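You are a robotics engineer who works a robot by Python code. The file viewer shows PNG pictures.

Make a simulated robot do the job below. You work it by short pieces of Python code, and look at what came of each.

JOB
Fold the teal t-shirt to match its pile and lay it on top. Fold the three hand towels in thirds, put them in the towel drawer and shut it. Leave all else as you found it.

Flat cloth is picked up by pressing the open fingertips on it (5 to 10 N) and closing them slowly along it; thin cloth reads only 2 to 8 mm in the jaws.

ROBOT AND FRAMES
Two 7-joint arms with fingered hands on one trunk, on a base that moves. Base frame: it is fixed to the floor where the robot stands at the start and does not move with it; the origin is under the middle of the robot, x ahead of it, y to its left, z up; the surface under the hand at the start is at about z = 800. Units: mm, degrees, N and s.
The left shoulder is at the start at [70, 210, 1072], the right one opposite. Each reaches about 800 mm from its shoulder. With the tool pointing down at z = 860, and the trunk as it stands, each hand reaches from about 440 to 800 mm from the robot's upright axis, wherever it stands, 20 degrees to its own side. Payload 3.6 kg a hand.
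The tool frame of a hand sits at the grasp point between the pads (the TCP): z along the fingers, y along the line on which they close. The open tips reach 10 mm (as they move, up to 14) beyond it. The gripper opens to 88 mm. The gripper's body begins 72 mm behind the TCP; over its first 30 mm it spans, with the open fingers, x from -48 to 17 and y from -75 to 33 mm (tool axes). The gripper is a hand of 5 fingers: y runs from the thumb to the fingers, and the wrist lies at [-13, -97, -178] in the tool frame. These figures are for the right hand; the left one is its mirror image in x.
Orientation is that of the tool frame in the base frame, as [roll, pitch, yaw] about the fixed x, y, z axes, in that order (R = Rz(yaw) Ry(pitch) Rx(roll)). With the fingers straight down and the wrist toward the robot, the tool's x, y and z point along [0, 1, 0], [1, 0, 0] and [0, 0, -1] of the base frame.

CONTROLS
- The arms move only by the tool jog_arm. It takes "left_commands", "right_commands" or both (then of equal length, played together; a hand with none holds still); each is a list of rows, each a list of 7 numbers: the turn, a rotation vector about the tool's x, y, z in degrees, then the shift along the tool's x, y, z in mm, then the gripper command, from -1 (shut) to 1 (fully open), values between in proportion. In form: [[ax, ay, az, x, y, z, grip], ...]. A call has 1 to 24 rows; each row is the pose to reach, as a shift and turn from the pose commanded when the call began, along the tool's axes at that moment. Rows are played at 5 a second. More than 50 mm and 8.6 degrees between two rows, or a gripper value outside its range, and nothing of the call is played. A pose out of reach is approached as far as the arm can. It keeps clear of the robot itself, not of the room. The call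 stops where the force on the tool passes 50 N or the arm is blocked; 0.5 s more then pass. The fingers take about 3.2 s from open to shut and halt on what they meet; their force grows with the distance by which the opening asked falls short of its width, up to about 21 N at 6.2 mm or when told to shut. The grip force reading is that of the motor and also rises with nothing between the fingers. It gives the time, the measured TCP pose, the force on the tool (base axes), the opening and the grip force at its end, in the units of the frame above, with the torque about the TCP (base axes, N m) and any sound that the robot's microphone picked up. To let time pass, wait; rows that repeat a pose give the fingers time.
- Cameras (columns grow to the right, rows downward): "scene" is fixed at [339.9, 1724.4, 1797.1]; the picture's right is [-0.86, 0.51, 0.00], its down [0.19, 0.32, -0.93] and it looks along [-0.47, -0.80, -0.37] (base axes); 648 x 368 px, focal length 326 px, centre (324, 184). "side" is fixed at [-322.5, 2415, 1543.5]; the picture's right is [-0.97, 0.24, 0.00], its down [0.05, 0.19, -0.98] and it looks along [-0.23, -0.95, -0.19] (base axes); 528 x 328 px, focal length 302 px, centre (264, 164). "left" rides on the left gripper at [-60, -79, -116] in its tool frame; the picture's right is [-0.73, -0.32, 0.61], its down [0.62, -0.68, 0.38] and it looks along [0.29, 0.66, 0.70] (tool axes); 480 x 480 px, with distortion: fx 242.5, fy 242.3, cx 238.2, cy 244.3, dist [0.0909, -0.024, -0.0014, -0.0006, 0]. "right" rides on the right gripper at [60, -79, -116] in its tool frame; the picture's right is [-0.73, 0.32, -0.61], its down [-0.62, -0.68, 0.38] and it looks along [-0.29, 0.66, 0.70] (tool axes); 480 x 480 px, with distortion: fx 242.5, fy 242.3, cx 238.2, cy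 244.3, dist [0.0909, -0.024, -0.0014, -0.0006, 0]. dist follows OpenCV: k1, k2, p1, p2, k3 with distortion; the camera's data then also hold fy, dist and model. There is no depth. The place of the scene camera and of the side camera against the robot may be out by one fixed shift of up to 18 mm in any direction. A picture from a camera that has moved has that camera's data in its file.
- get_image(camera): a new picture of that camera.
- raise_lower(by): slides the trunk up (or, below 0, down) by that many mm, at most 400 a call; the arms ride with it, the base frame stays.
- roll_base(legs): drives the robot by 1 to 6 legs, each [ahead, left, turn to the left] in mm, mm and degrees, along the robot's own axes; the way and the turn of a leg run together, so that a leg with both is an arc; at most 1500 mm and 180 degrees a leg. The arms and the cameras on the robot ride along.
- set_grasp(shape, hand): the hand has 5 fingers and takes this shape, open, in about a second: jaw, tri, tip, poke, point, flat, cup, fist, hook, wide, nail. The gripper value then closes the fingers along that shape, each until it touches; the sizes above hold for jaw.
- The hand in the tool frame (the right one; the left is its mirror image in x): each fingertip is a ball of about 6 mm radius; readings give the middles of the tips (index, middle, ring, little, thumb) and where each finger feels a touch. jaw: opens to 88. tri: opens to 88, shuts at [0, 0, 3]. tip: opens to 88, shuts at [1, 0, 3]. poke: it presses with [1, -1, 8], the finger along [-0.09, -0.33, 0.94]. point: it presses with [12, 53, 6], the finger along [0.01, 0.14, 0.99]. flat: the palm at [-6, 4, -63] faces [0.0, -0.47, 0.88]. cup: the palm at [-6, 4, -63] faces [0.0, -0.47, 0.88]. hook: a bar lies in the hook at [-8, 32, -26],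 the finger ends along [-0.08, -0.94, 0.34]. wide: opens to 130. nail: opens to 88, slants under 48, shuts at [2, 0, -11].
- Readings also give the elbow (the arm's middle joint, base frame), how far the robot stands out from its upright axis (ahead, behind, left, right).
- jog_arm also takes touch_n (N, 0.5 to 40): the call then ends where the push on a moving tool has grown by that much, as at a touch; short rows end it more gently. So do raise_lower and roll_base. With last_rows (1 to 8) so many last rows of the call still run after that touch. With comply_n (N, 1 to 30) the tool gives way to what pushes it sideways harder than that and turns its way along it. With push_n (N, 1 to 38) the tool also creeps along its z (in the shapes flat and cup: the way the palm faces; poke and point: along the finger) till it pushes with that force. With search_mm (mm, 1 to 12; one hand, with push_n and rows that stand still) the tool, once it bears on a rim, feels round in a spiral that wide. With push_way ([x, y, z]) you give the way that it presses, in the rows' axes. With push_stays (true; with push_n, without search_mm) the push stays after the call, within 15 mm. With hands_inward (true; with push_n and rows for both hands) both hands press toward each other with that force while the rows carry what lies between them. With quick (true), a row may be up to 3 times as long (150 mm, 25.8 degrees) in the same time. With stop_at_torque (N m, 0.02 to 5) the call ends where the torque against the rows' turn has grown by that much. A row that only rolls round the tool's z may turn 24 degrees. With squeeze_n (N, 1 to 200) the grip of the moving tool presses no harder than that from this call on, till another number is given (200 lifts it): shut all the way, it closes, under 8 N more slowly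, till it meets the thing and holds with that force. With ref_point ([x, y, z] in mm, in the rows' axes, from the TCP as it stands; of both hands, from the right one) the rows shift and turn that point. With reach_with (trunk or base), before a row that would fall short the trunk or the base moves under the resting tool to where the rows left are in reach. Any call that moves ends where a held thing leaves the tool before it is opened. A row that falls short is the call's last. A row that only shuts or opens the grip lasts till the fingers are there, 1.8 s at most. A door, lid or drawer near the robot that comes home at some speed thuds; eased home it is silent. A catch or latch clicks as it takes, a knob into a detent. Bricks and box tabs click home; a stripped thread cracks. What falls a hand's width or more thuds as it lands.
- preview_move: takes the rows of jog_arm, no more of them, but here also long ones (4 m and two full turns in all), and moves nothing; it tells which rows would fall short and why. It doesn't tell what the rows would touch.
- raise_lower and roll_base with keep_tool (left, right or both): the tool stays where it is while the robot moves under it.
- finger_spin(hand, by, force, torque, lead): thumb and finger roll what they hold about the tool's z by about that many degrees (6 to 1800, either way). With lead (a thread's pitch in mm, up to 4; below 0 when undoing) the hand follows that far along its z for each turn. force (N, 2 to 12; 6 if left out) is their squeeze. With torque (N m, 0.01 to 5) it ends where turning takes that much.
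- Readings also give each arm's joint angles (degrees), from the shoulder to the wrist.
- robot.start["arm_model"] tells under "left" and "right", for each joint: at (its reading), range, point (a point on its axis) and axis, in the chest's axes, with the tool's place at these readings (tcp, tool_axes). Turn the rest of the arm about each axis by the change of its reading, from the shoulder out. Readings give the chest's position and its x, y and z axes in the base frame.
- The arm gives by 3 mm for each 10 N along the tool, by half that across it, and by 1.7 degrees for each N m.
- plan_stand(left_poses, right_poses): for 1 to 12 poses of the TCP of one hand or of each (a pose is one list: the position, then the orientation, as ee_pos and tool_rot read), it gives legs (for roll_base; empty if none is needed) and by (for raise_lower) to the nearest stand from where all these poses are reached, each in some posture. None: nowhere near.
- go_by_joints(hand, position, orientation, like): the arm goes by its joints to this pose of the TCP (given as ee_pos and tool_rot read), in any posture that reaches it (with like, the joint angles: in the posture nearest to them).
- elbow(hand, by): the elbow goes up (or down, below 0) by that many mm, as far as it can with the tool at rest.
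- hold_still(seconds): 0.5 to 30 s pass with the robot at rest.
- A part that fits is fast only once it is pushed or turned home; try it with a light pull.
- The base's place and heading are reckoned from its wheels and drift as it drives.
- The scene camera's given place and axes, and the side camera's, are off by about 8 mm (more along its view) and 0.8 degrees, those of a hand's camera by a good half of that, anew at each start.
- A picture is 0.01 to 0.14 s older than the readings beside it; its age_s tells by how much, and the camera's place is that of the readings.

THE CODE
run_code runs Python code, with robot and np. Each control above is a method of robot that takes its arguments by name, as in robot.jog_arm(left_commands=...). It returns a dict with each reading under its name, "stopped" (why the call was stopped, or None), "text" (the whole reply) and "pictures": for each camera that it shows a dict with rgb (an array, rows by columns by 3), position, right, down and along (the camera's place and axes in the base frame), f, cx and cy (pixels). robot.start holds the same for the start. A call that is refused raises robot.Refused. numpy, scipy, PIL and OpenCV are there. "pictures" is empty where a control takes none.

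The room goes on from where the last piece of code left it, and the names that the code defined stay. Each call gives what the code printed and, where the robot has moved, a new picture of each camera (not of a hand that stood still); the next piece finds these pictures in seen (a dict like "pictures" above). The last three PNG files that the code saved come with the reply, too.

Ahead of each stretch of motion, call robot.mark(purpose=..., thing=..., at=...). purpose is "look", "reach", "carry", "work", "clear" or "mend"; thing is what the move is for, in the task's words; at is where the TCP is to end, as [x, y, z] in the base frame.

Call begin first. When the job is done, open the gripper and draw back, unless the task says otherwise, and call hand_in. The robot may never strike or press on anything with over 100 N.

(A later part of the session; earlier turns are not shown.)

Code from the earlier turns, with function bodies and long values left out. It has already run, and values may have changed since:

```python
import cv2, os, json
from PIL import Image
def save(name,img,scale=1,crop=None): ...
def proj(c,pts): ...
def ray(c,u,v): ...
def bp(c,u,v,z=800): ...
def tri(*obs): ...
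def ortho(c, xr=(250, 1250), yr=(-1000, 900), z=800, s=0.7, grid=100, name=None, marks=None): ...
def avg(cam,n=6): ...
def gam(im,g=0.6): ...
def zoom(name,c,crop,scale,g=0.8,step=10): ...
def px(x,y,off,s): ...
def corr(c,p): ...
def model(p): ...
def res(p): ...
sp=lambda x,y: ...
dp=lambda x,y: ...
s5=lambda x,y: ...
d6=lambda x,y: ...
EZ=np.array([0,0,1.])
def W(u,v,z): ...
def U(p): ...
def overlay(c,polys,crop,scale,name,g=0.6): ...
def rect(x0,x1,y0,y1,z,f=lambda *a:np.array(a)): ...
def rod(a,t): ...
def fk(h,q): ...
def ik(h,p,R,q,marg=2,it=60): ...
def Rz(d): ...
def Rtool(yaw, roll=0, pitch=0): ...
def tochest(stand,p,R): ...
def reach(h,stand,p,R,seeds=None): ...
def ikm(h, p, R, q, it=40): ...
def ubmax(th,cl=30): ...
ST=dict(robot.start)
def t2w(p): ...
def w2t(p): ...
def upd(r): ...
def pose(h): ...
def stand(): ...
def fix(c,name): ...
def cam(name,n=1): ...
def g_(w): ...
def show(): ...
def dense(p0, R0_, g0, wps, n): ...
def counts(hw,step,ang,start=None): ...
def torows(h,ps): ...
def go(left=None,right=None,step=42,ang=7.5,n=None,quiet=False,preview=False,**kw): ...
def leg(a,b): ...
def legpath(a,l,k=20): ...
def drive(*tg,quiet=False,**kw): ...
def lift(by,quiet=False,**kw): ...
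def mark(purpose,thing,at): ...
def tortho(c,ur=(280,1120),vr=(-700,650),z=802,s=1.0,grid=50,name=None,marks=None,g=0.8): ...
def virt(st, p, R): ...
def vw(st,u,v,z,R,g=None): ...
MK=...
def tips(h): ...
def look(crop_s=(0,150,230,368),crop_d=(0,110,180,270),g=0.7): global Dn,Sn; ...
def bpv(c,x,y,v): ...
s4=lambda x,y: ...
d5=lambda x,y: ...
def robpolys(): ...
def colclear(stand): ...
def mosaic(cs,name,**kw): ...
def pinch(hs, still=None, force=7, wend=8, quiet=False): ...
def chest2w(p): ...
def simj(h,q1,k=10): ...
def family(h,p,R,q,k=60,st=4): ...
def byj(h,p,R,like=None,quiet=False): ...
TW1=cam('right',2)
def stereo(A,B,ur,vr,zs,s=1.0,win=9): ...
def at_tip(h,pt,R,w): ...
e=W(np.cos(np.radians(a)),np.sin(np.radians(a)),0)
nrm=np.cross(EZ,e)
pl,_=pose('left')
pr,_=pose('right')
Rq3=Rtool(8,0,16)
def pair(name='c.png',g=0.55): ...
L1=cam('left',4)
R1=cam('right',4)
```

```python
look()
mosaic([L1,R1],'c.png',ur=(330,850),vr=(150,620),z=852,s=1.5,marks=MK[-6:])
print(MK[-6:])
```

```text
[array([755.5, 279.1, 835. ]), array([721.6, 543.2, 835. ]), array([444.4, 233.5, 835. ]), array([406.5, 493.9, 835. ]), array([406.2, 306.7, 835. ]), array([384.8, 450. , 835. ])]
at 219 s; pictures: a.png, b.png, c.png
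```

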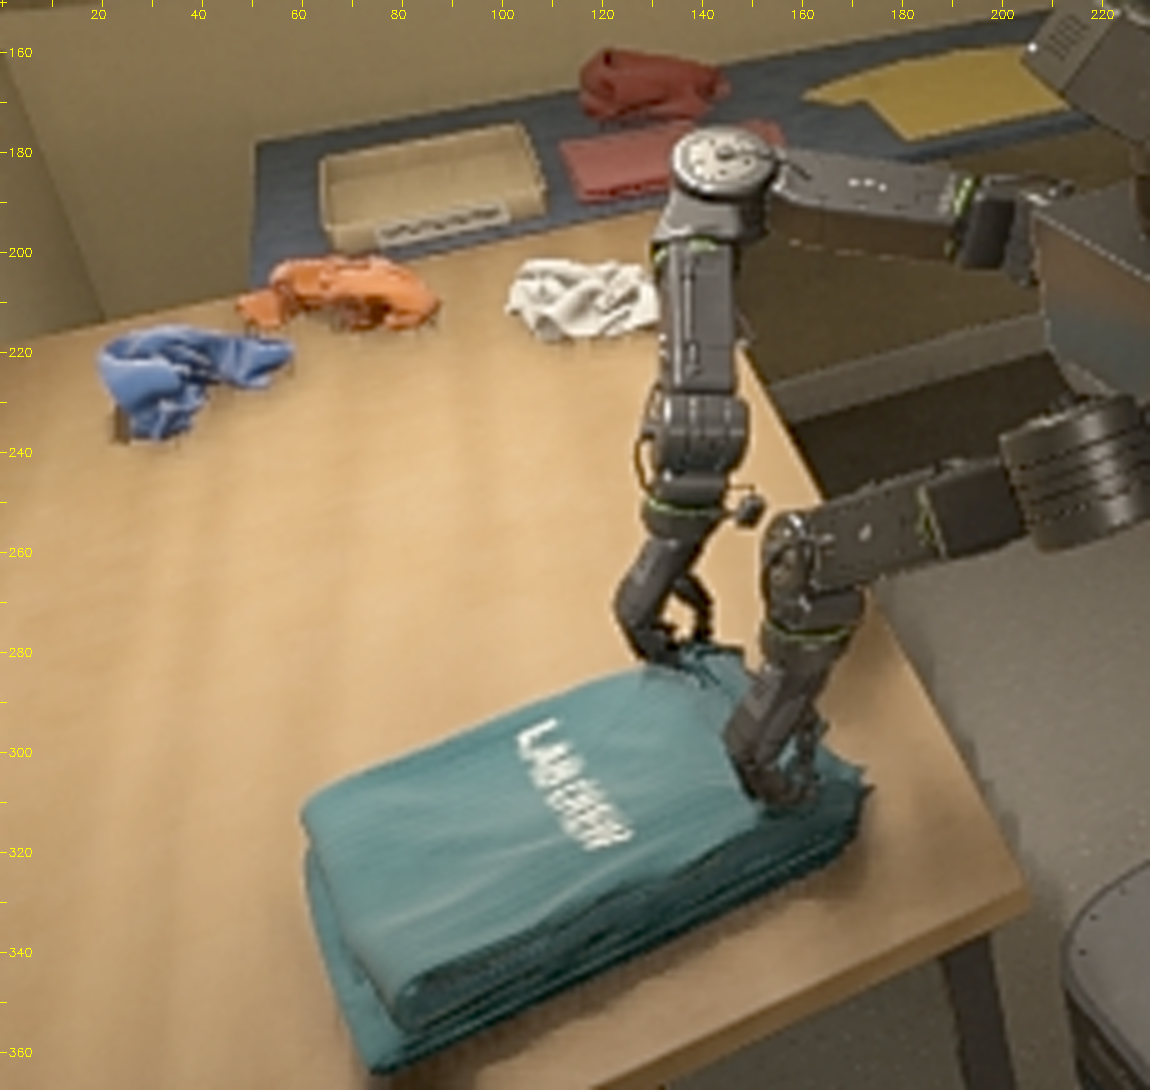

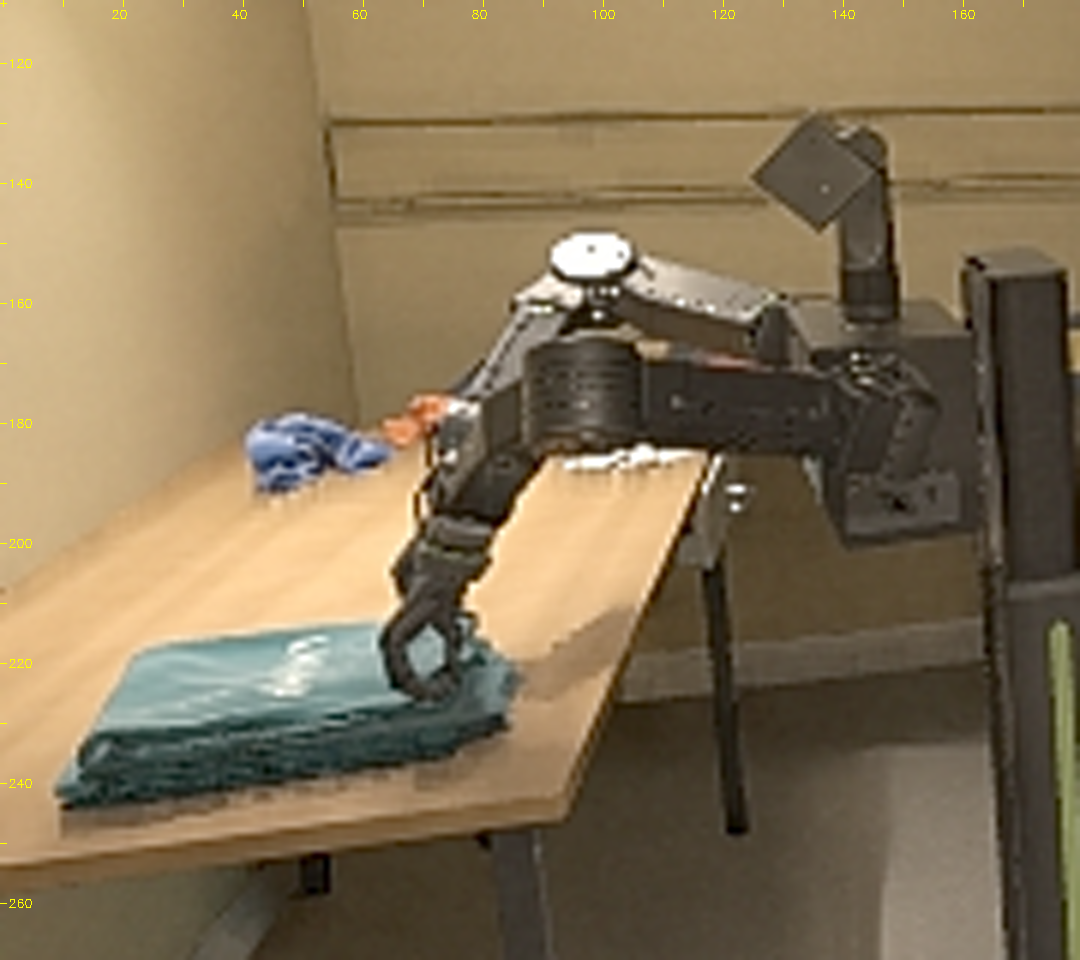

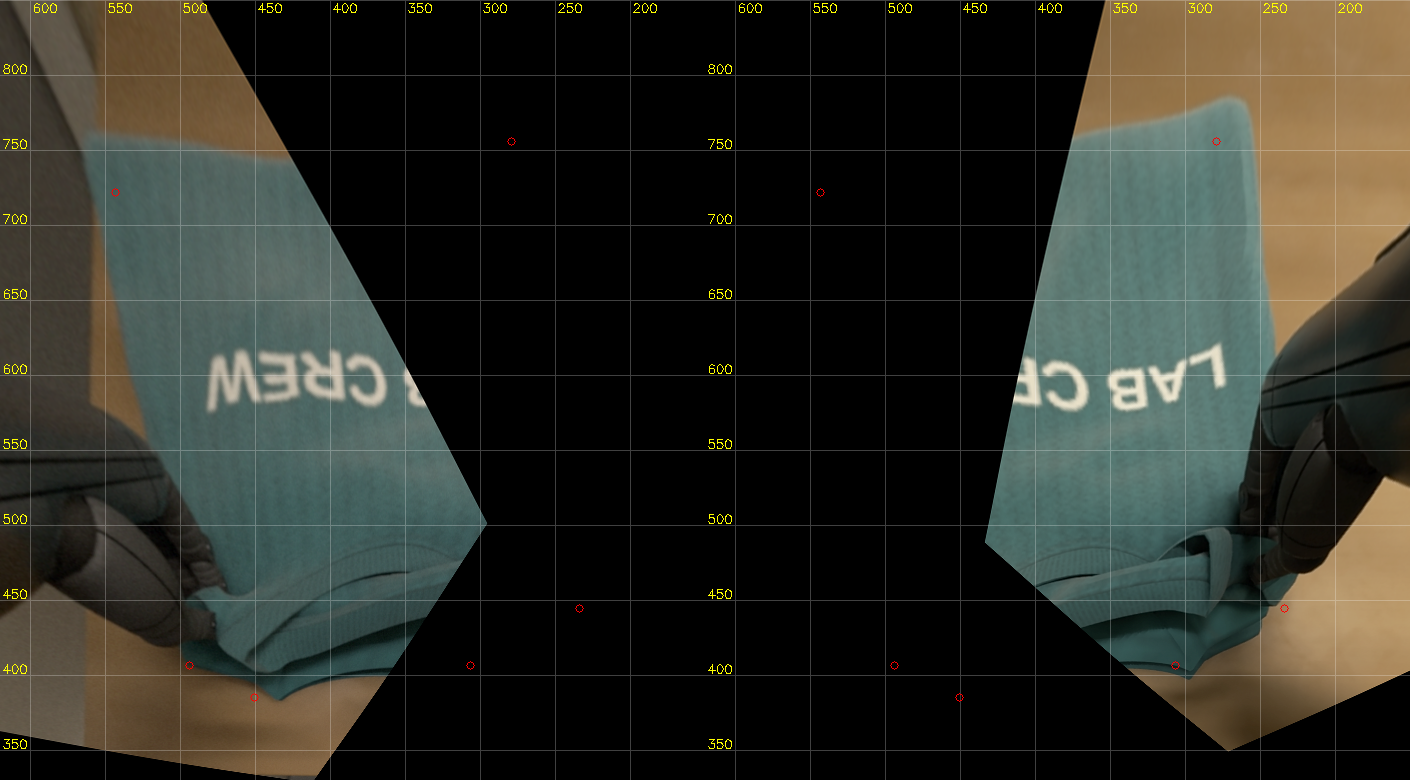

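```python
wp={}
for h in('left','right'):
    p,R=pose(h);y=R[:,1]
    wp[h]=[(p-y*20+EZ*0,None,g_(48)),(p-y*24+EZ*12,None,g_(60)),(p-y*24+EZ*70,None,g_(70))]
mark('clear','teal t-shirt',wp['left'][-1][0])
go(**wp,n=[7,2,3])
L1=cam('left',3);R1=cam('right',3)
look()
mosaic([L1,R1],'c.png',ur=(330,850),vr=(150,620),z=856,s=1.5,marks=MK[-6:])
```

```text
t 222.2 stopped None stand [ -34.4  315.     6.9 1103.3]
left [407.9 466.9 940.3] yaw 8 z [-0.27, -0.04, -0.96] F [-0.5 -1.2 -0.5] w 69.5 gf 0.0 q [122, 35, -120, 118, 87, -65, 82]
right [443.6 247.9 940.5] yaw 8 z [-0.27, -0.03, -0.96] F [-0.  -0.3  1.3] w 70.1 gf 0.2 q [122, 39, -120, 117, 86, -65, 76]
at 222 s; pictures: scene, right, left, side, a.png, b.png, c.png
```

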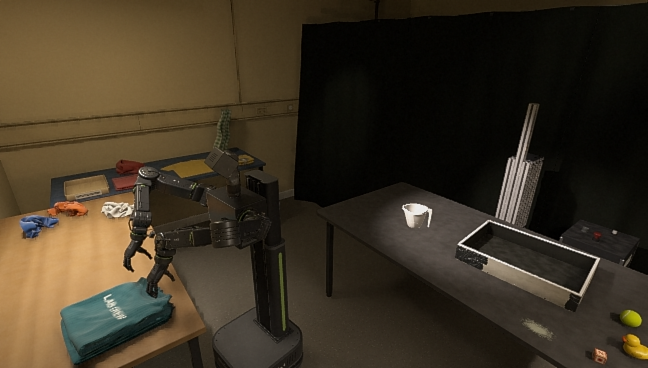

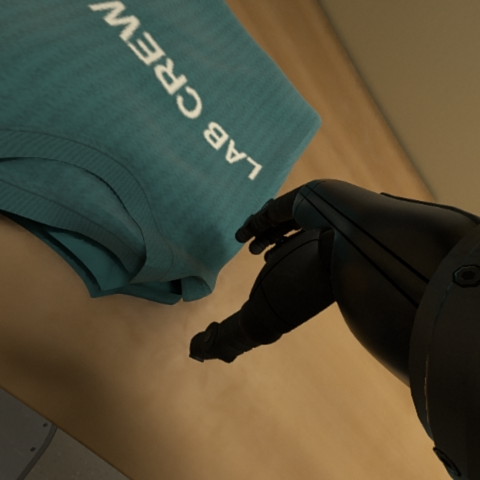

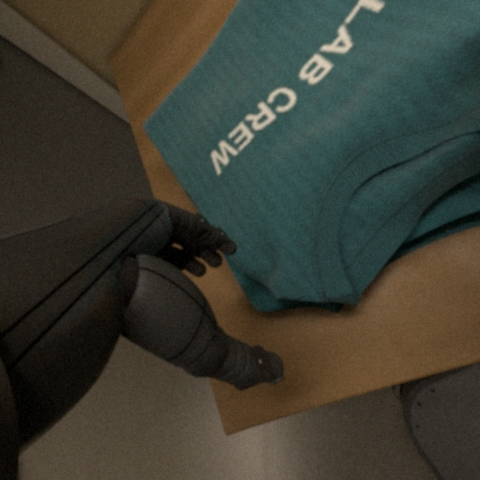

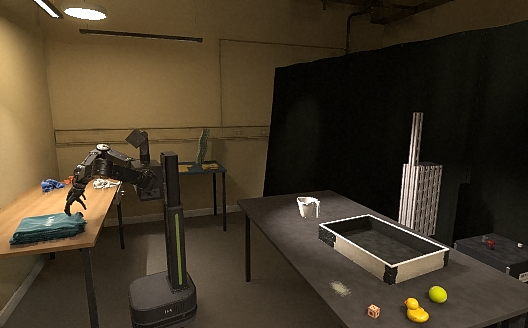

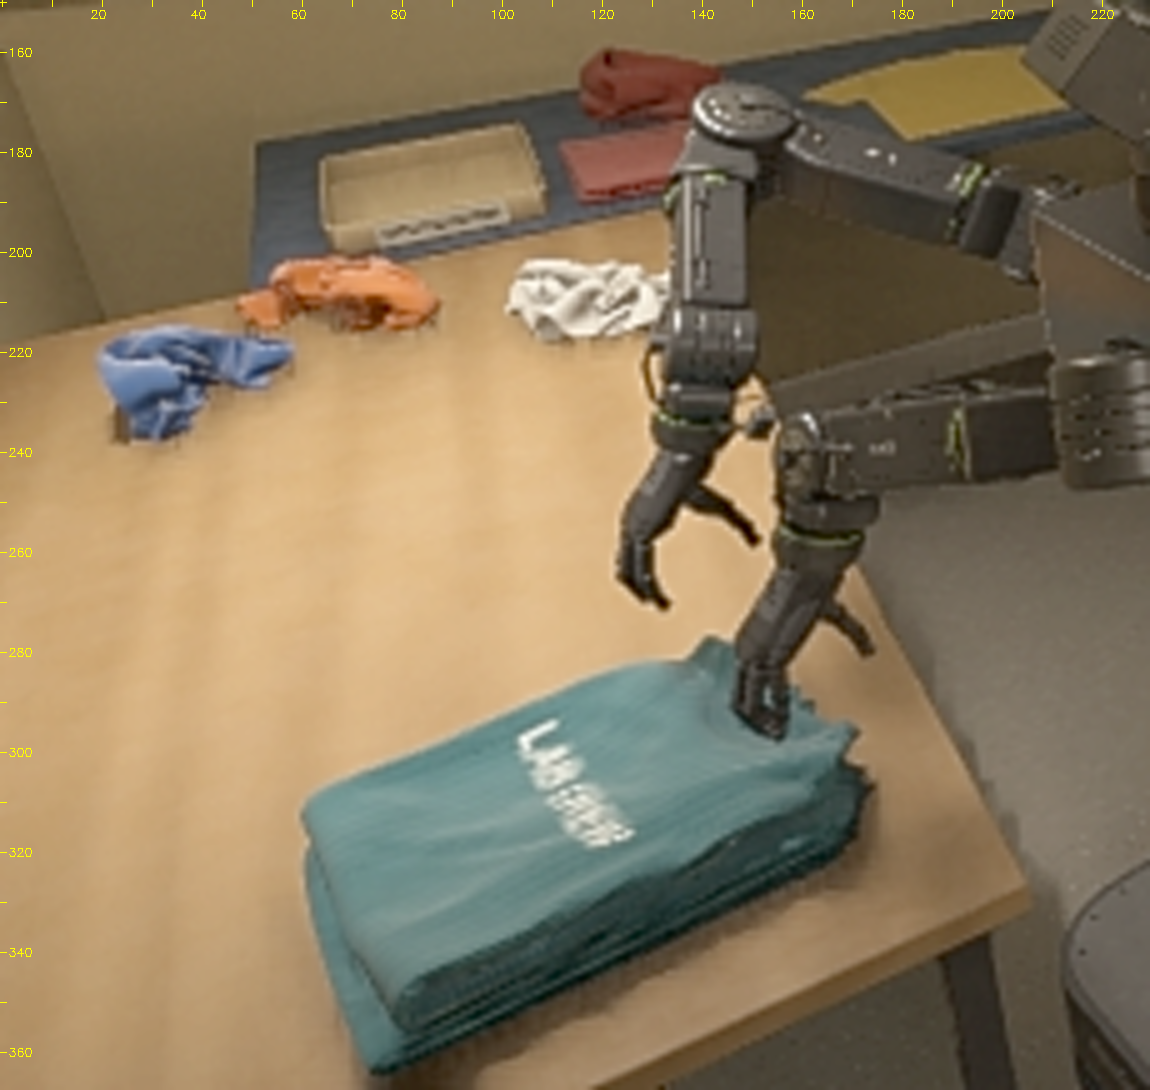

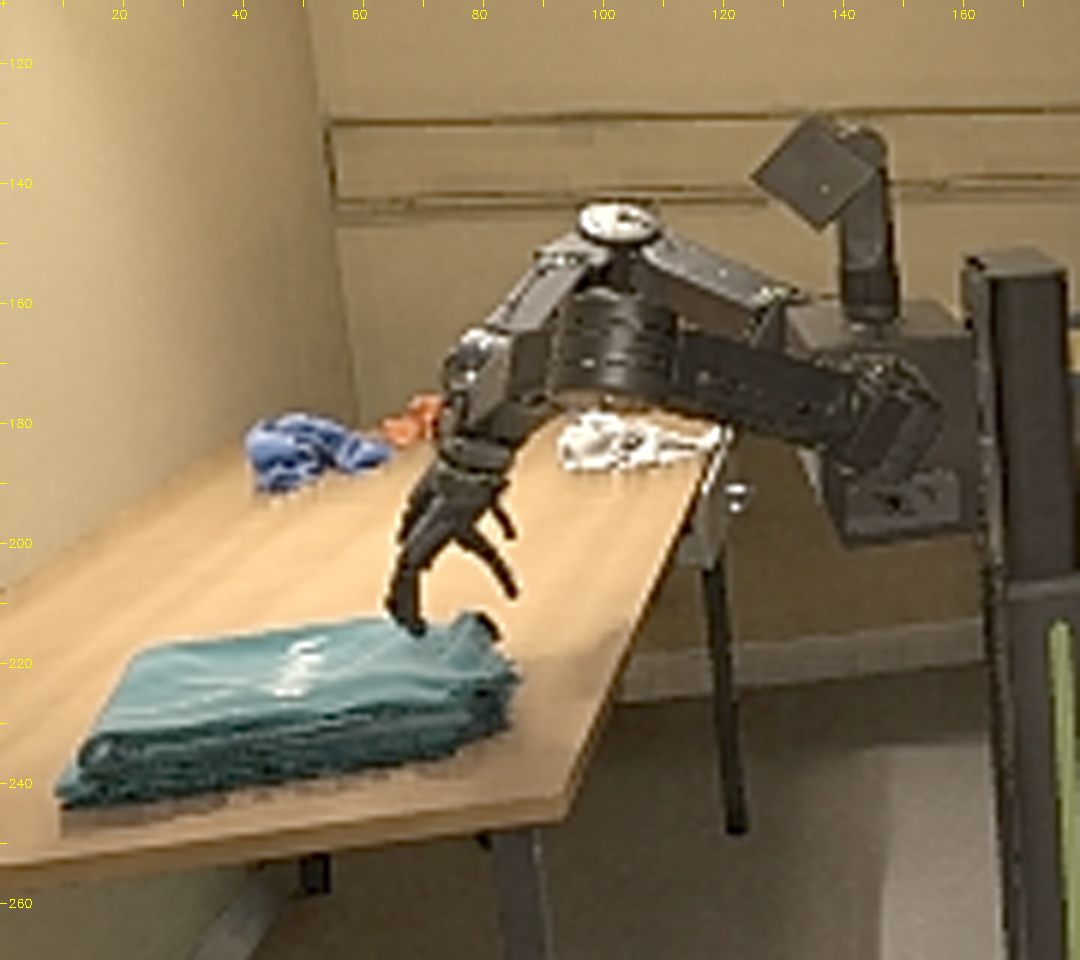

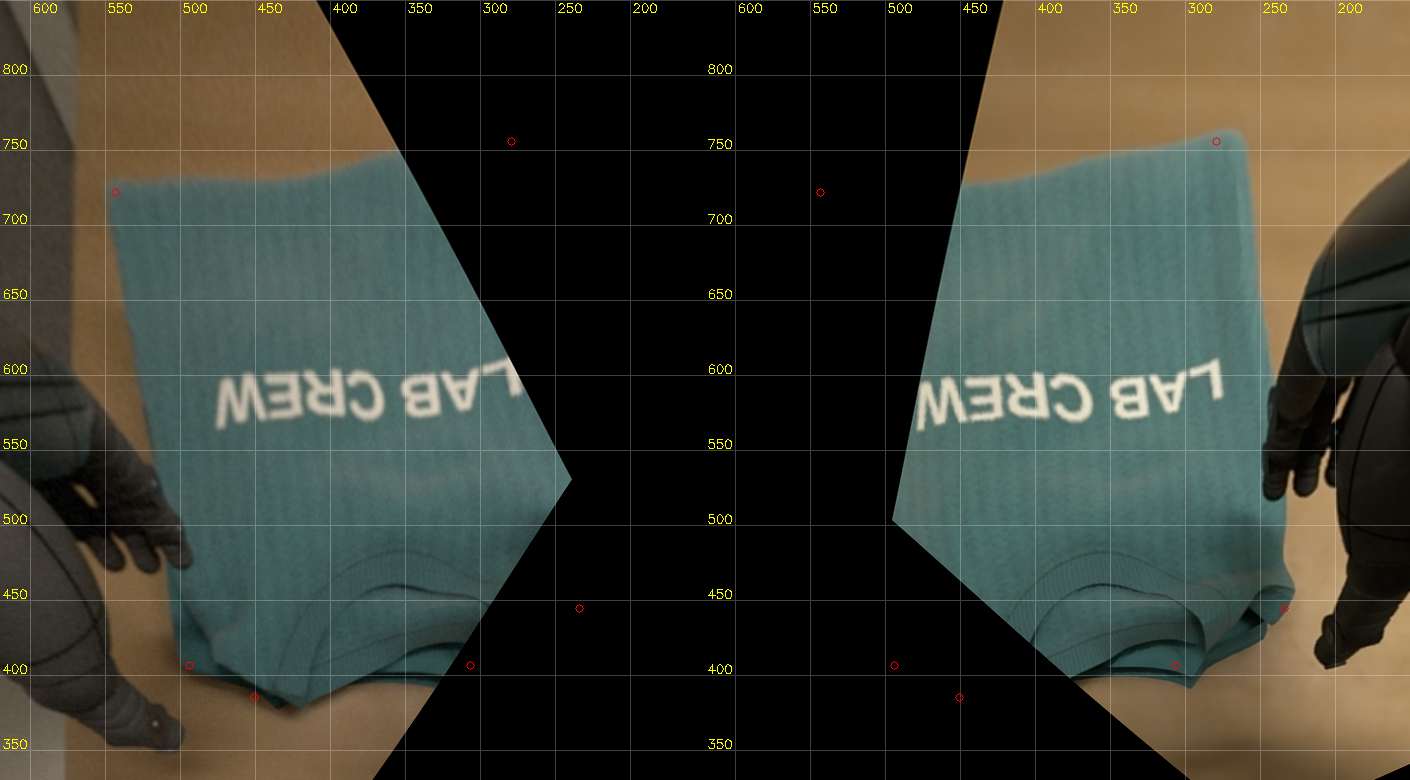

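```python
zoom('a.png',R1,(40,150,280,350),5,0.55)
zoom('b.png',L1,(200,150,440,350),5,0.55)
Sn=cam('scene',6)
zoom('c.png',Sn,(110,255,190,335),13,0.6)
```

```text
at 222 s; pictures: a.png, b.png, c.png
```

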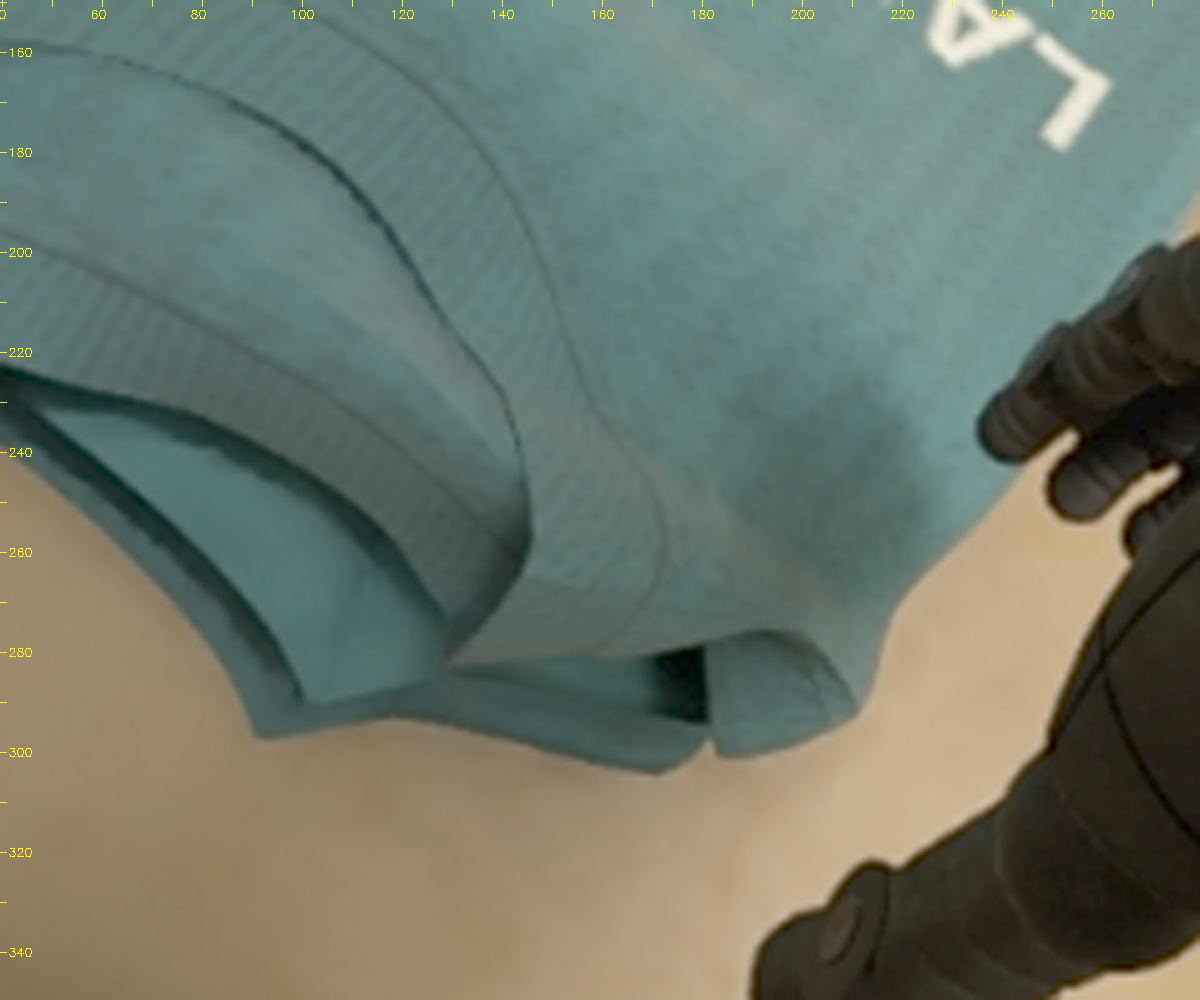

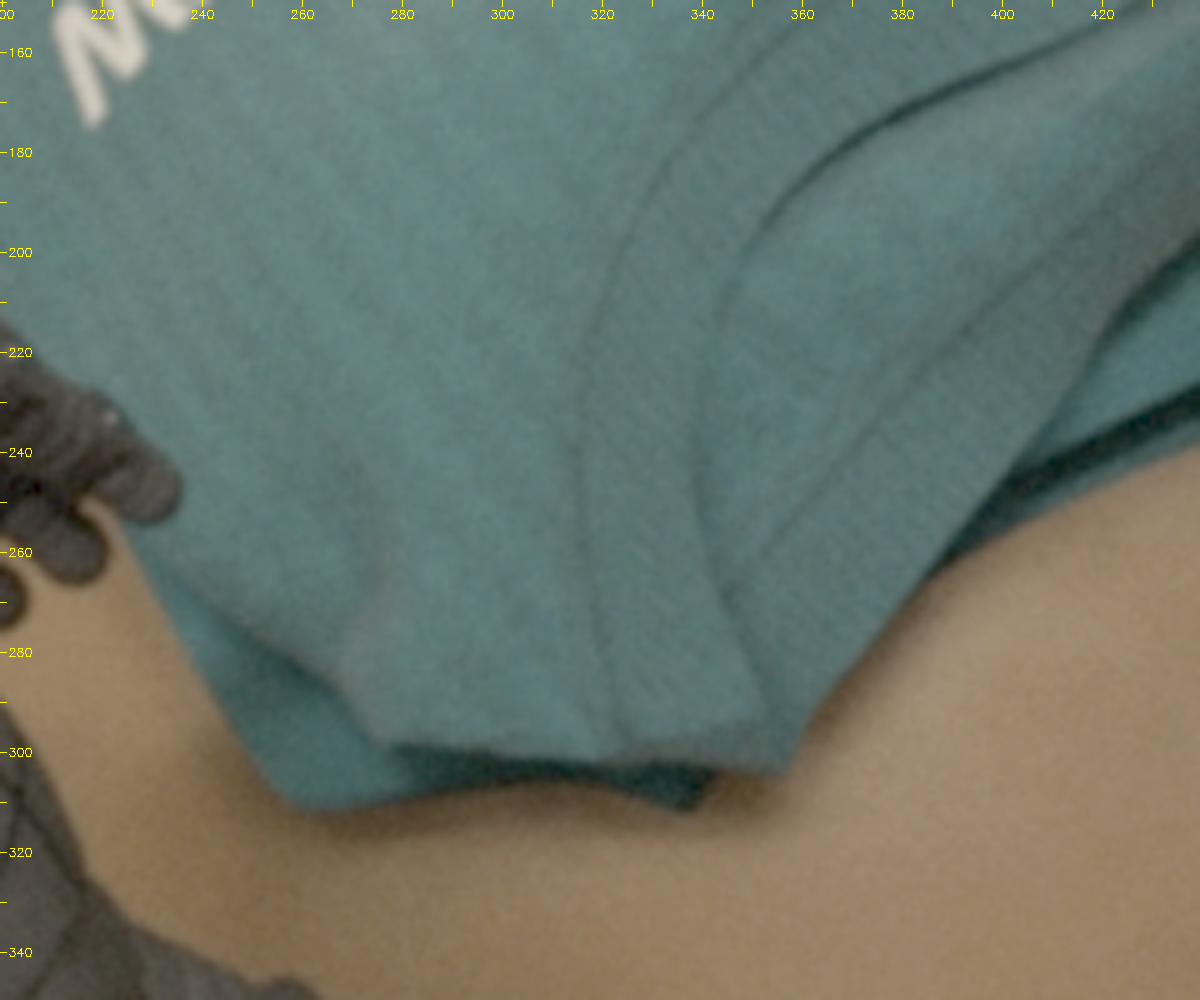

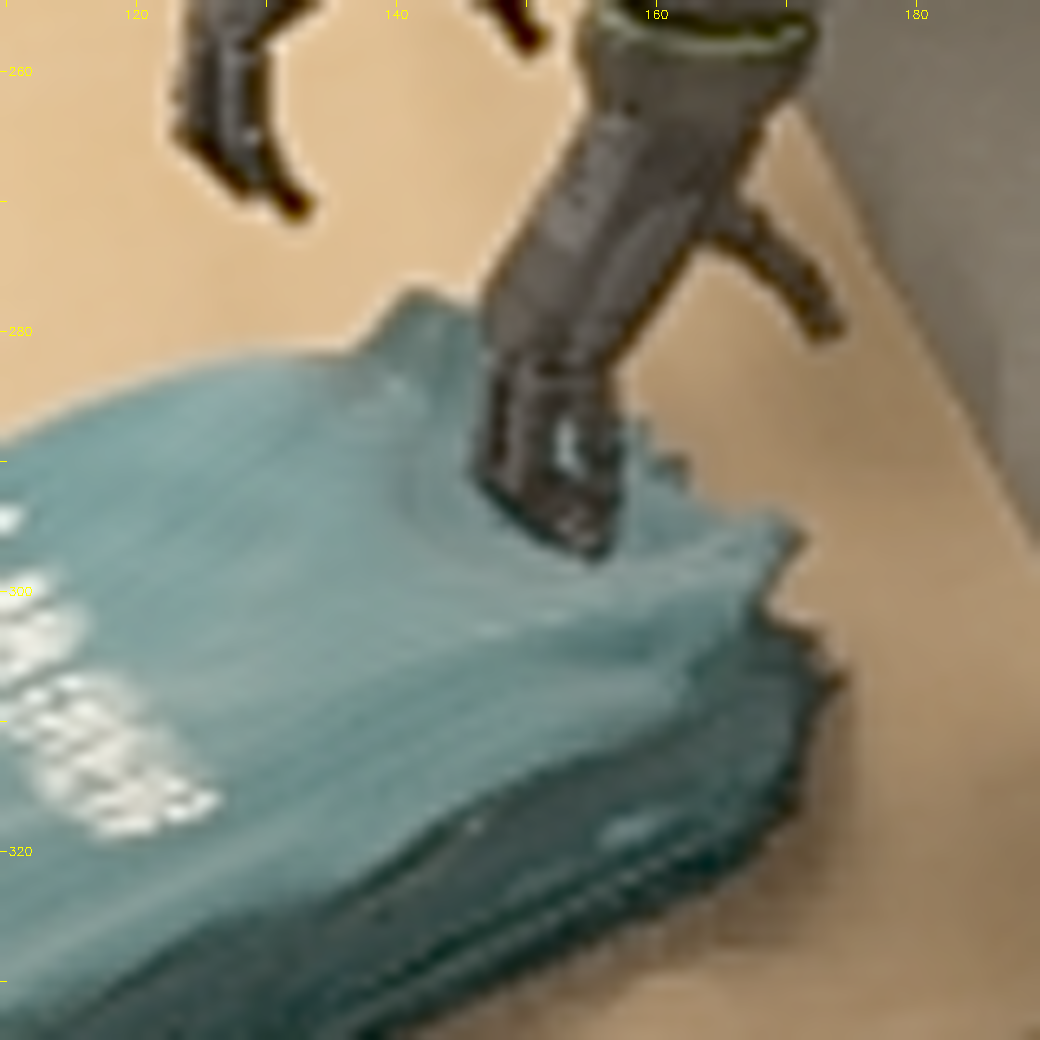

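```python
for a in[(195,275),(211,291),(213,272)]:
    r=tri((R1,*a),(Sn,142,277));print(a,r, U(r[0] if isinstance(r,tuple) else r))
for z in (850,865,880):print(z,[U(bp(R1,*a,z)).round() for a in[(195,275),(211,291),(183,300),(128,283),(205,250)]])
print(tips('right'))
```

```text
(195, 275) (array([423.4, 303.3, 876.2]), [3.9152512967307715, 3.9152512967307094]) [455.2 253.  876.2]
(211, 291) (array([427.5, 280.1, 862.4]), [1.112108592584042, 1.1121085925840044]) [456.6 229.5 862.4]
(213, 272) (array([430.5, 296.2, 875.2]), [3.4783592616688157, 3.4783592616688863]) [461.5 245.2 875.2]
850 [array([459., 249., 850.]), array([459., 226., 850.]), array([435., 241., 850.]), array([415., 286., 850.]), array([485., 258., 850.])]
865 [array([455., 252., 865.]), array([455., 231., 865.]), array([432., 245., 865.]), array([414., 287., 865.]), array([478., 261., 865.])]
880 [array([450., 255., 880.]), array([450., 235., 880.]), array([429., 249., 880.]), array([412., 287., 880.]), array([472., 263., 880.])]
[[448.8 311.  926. ]
 [451.7 298.4 926.7]
 [456.8 284.4 929.4]
 [462.8 272.9 940.7]
 [371.7 287.9 949. ]]
at 222 s; pictures: none, as the robot has not moved
```

```python
R=pose('right')[1];w=70
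wp=[(at_tip('right',W(478,256,880),R,w),None,None),(at_tip('right',W(468,253,866),R,w),None,None),(at_tip('right',W(446,249,857),R,w),None,None),(at_tip('right',W(436,248,856),R,w),None,None)]
mark('work','teal t-shirt',wp[-1][0])
go(right=wp,n=[3,1,3,2])
R1=cam('right',2);zoom('a.png',R1,(40,100,340,350),4,0.55)
p=at_tip('right',W(428,247,935),R,w);mark('clear','teal t-shirt',p)
go(right=[(at_tip('right',W(432,247,870),R,w),None,None),(p,None,None)],n=[1,2])
R1=cam('right',2);zoom('b.png',R1,(40,100,340,350),4,0.55)
Sn=cam('scene',6)
zoom('c.png',Sn,(50,255,190,368),9,0.6)
```

```text
t 224.3 stopped None stand [ -34.4  315.     6.9 1102.1]
left [407.6 467.  940.2] yaw 8 z [-0.27, -0.04, -0.96] F [-0.4 -1.1  0.2] w 69.4 gf 0.1 q [122, 35, -120, 118, 87, -65, 82]
right [396.8 251.7 870.9] yaw 8 z [-0.27, -0.03, -0.96] F [ 0.7 -0.2  1.1] w 70.2 gf 0.0 q [115, 38, -125, 127, 71, -62, 92]
t 225.5 stopped None stand [ -34.4  315.     6.9 1103. ]
left [407.9 466.9 940.1] yaw 8 z [-0.27, -0.04, -0.96] F [-0.2 -1.1  0. ] w 69.4 gf 0.0 q [122, 35, -120, 118, 87, -65, 82]
right [388.2 250.7 948.5] yaw 8 z [-0.27, -0.03, -0.96] F [-0.  -0.3  0.8] w 70.2 gf 0.0 q [125, 41, -119, 129, 86, -68, 85]
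at 226 s; pictures: scene, right, side, a.png, b.png, c.png
```

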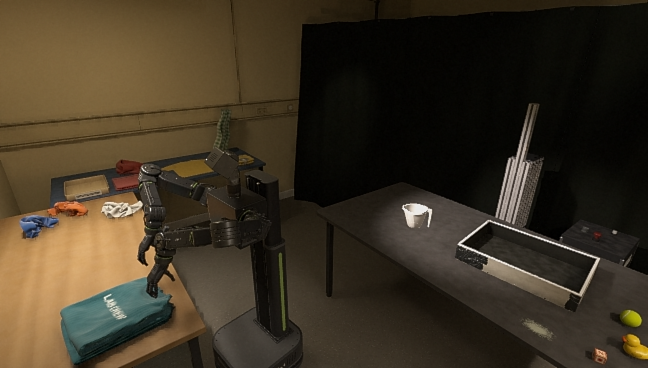

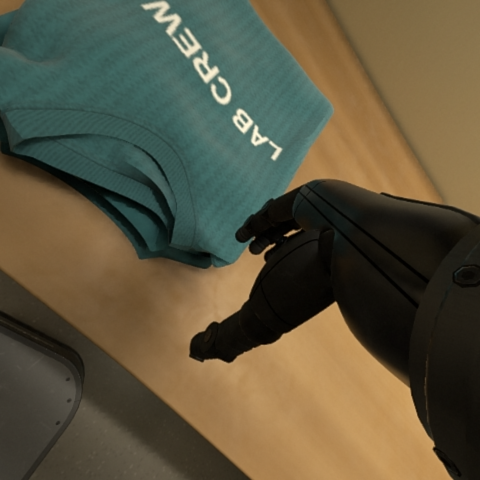

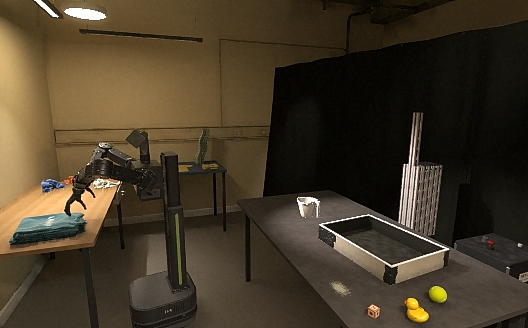

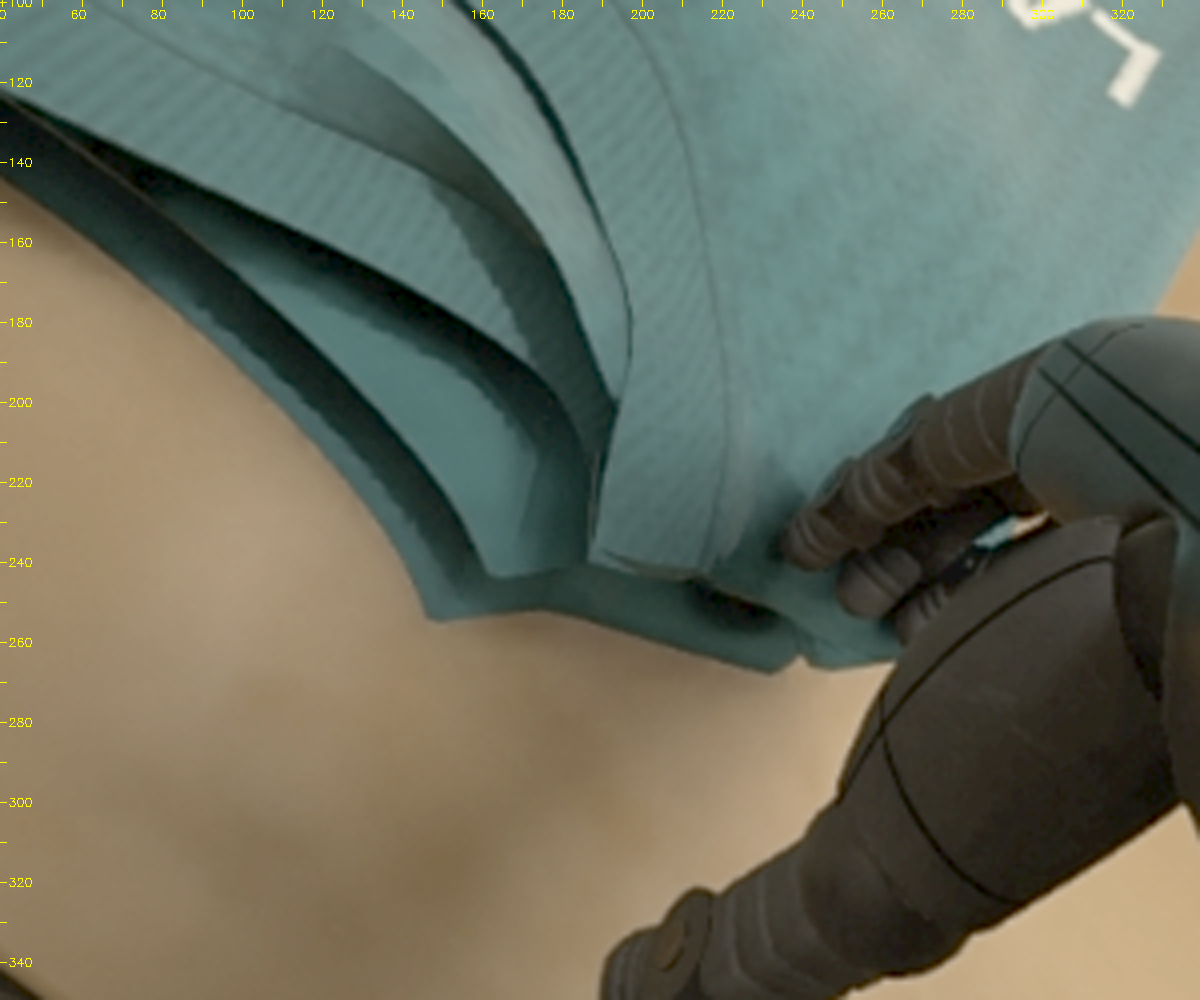

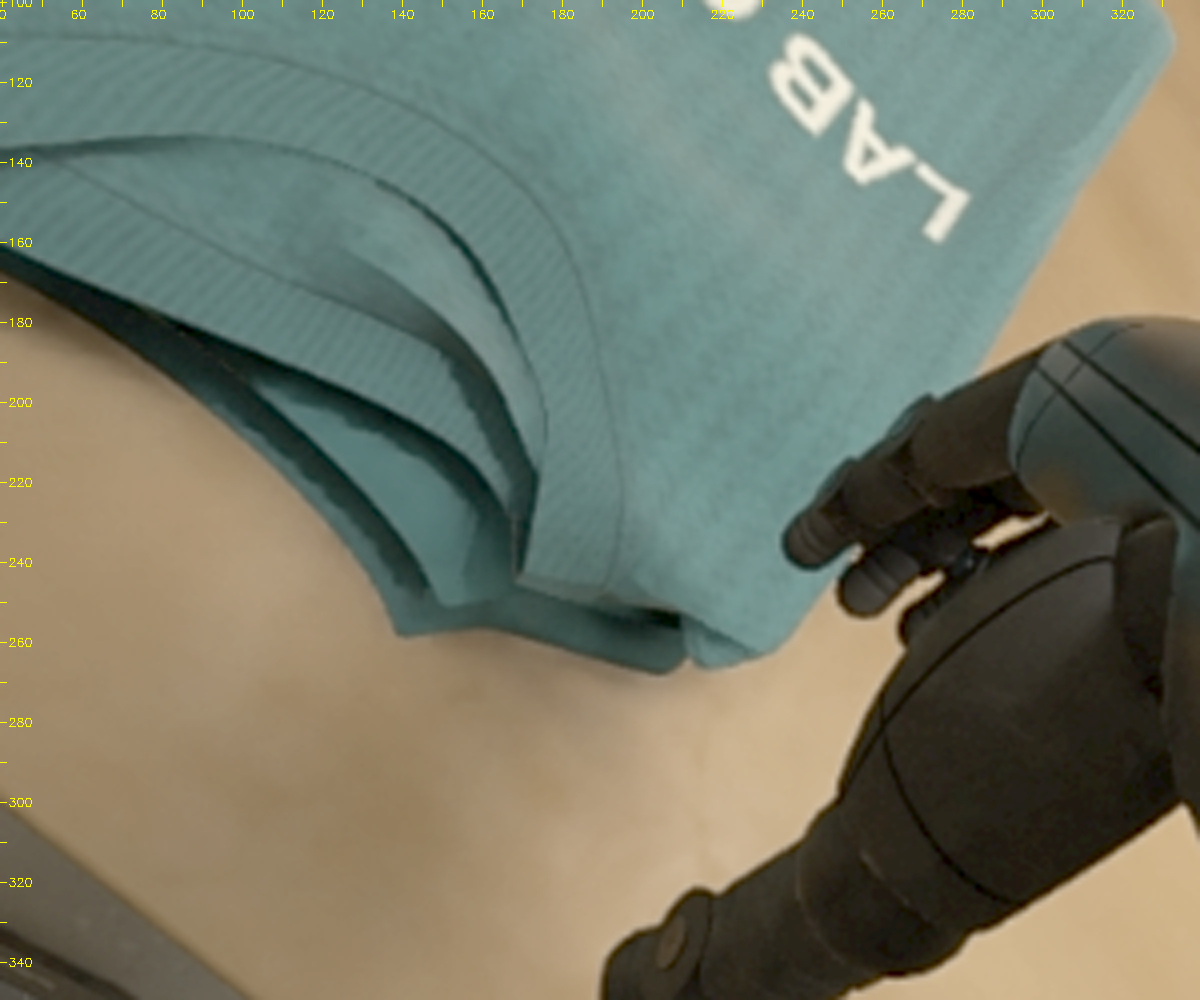

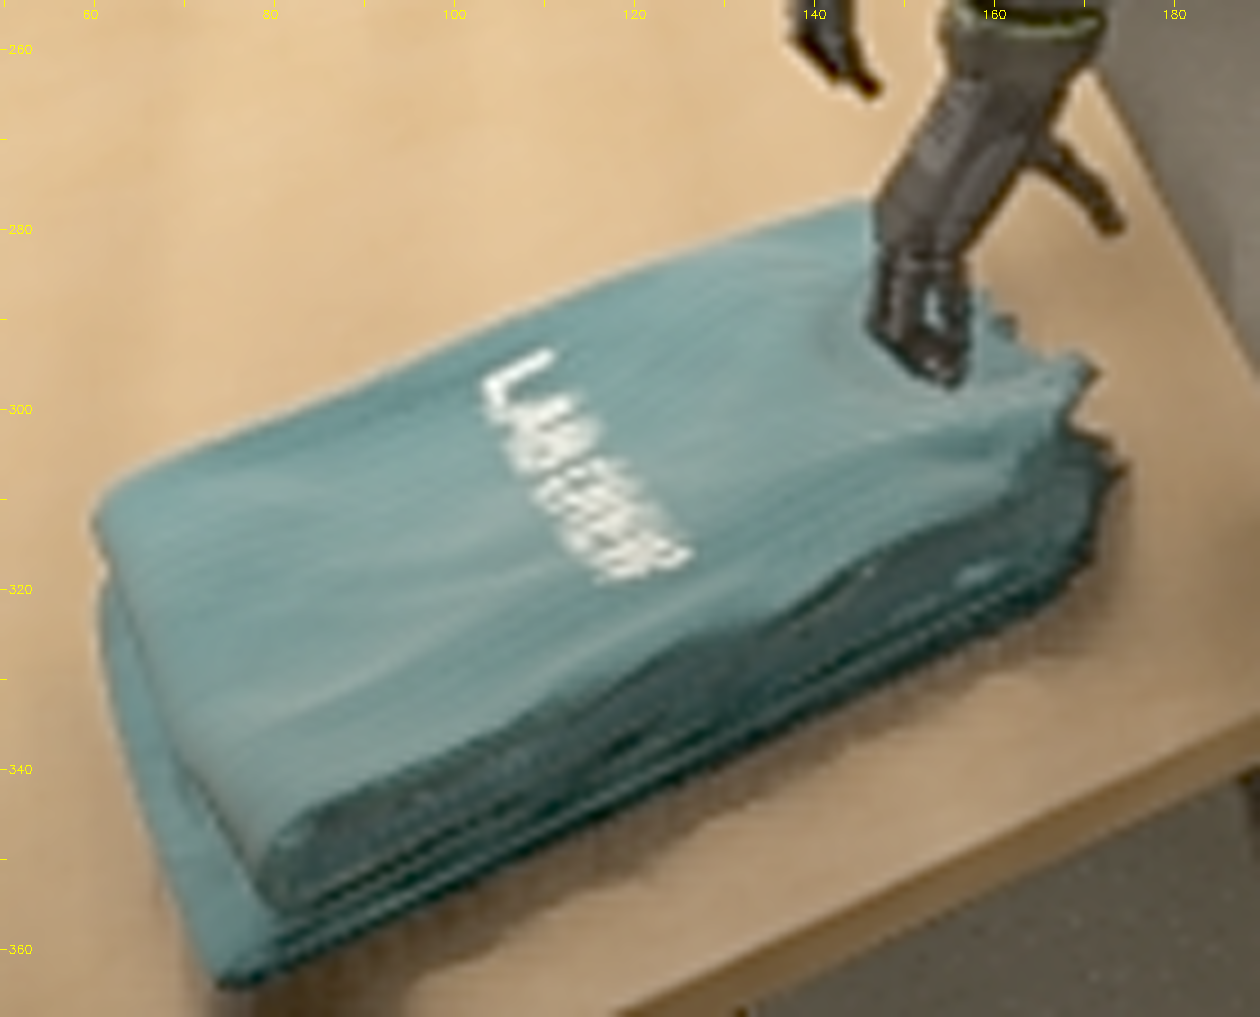

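```python
Sn=cam('scene',6);Dn=cam('side',6)
zoom('a.png',Sn,(0,90,300,260),5,0.6)
zoom('b.png',Dn,(20,110,260,260),6,0.6)
Image.fromarray(cv2.resize(gam(TW1['rgb'],0.6),None,fx=2.2,fy=2.2)).save('c.png')
print(U(tri((Sn,224,109),(Dn,206,129))[0]),U(tri((Sn,266,165),(Dn,227,168))[0]))
print(ST['right_elbow'] if 'right_elbow' in ST else [k for k in ST])
```

```text
[ -714.9 -1709.8  1242.2] [ -830.4 -1042.7   803.7]
[309.0, -25.0, 1234.0]
at 226 s; pictures: a.png, b.png, c.png
```

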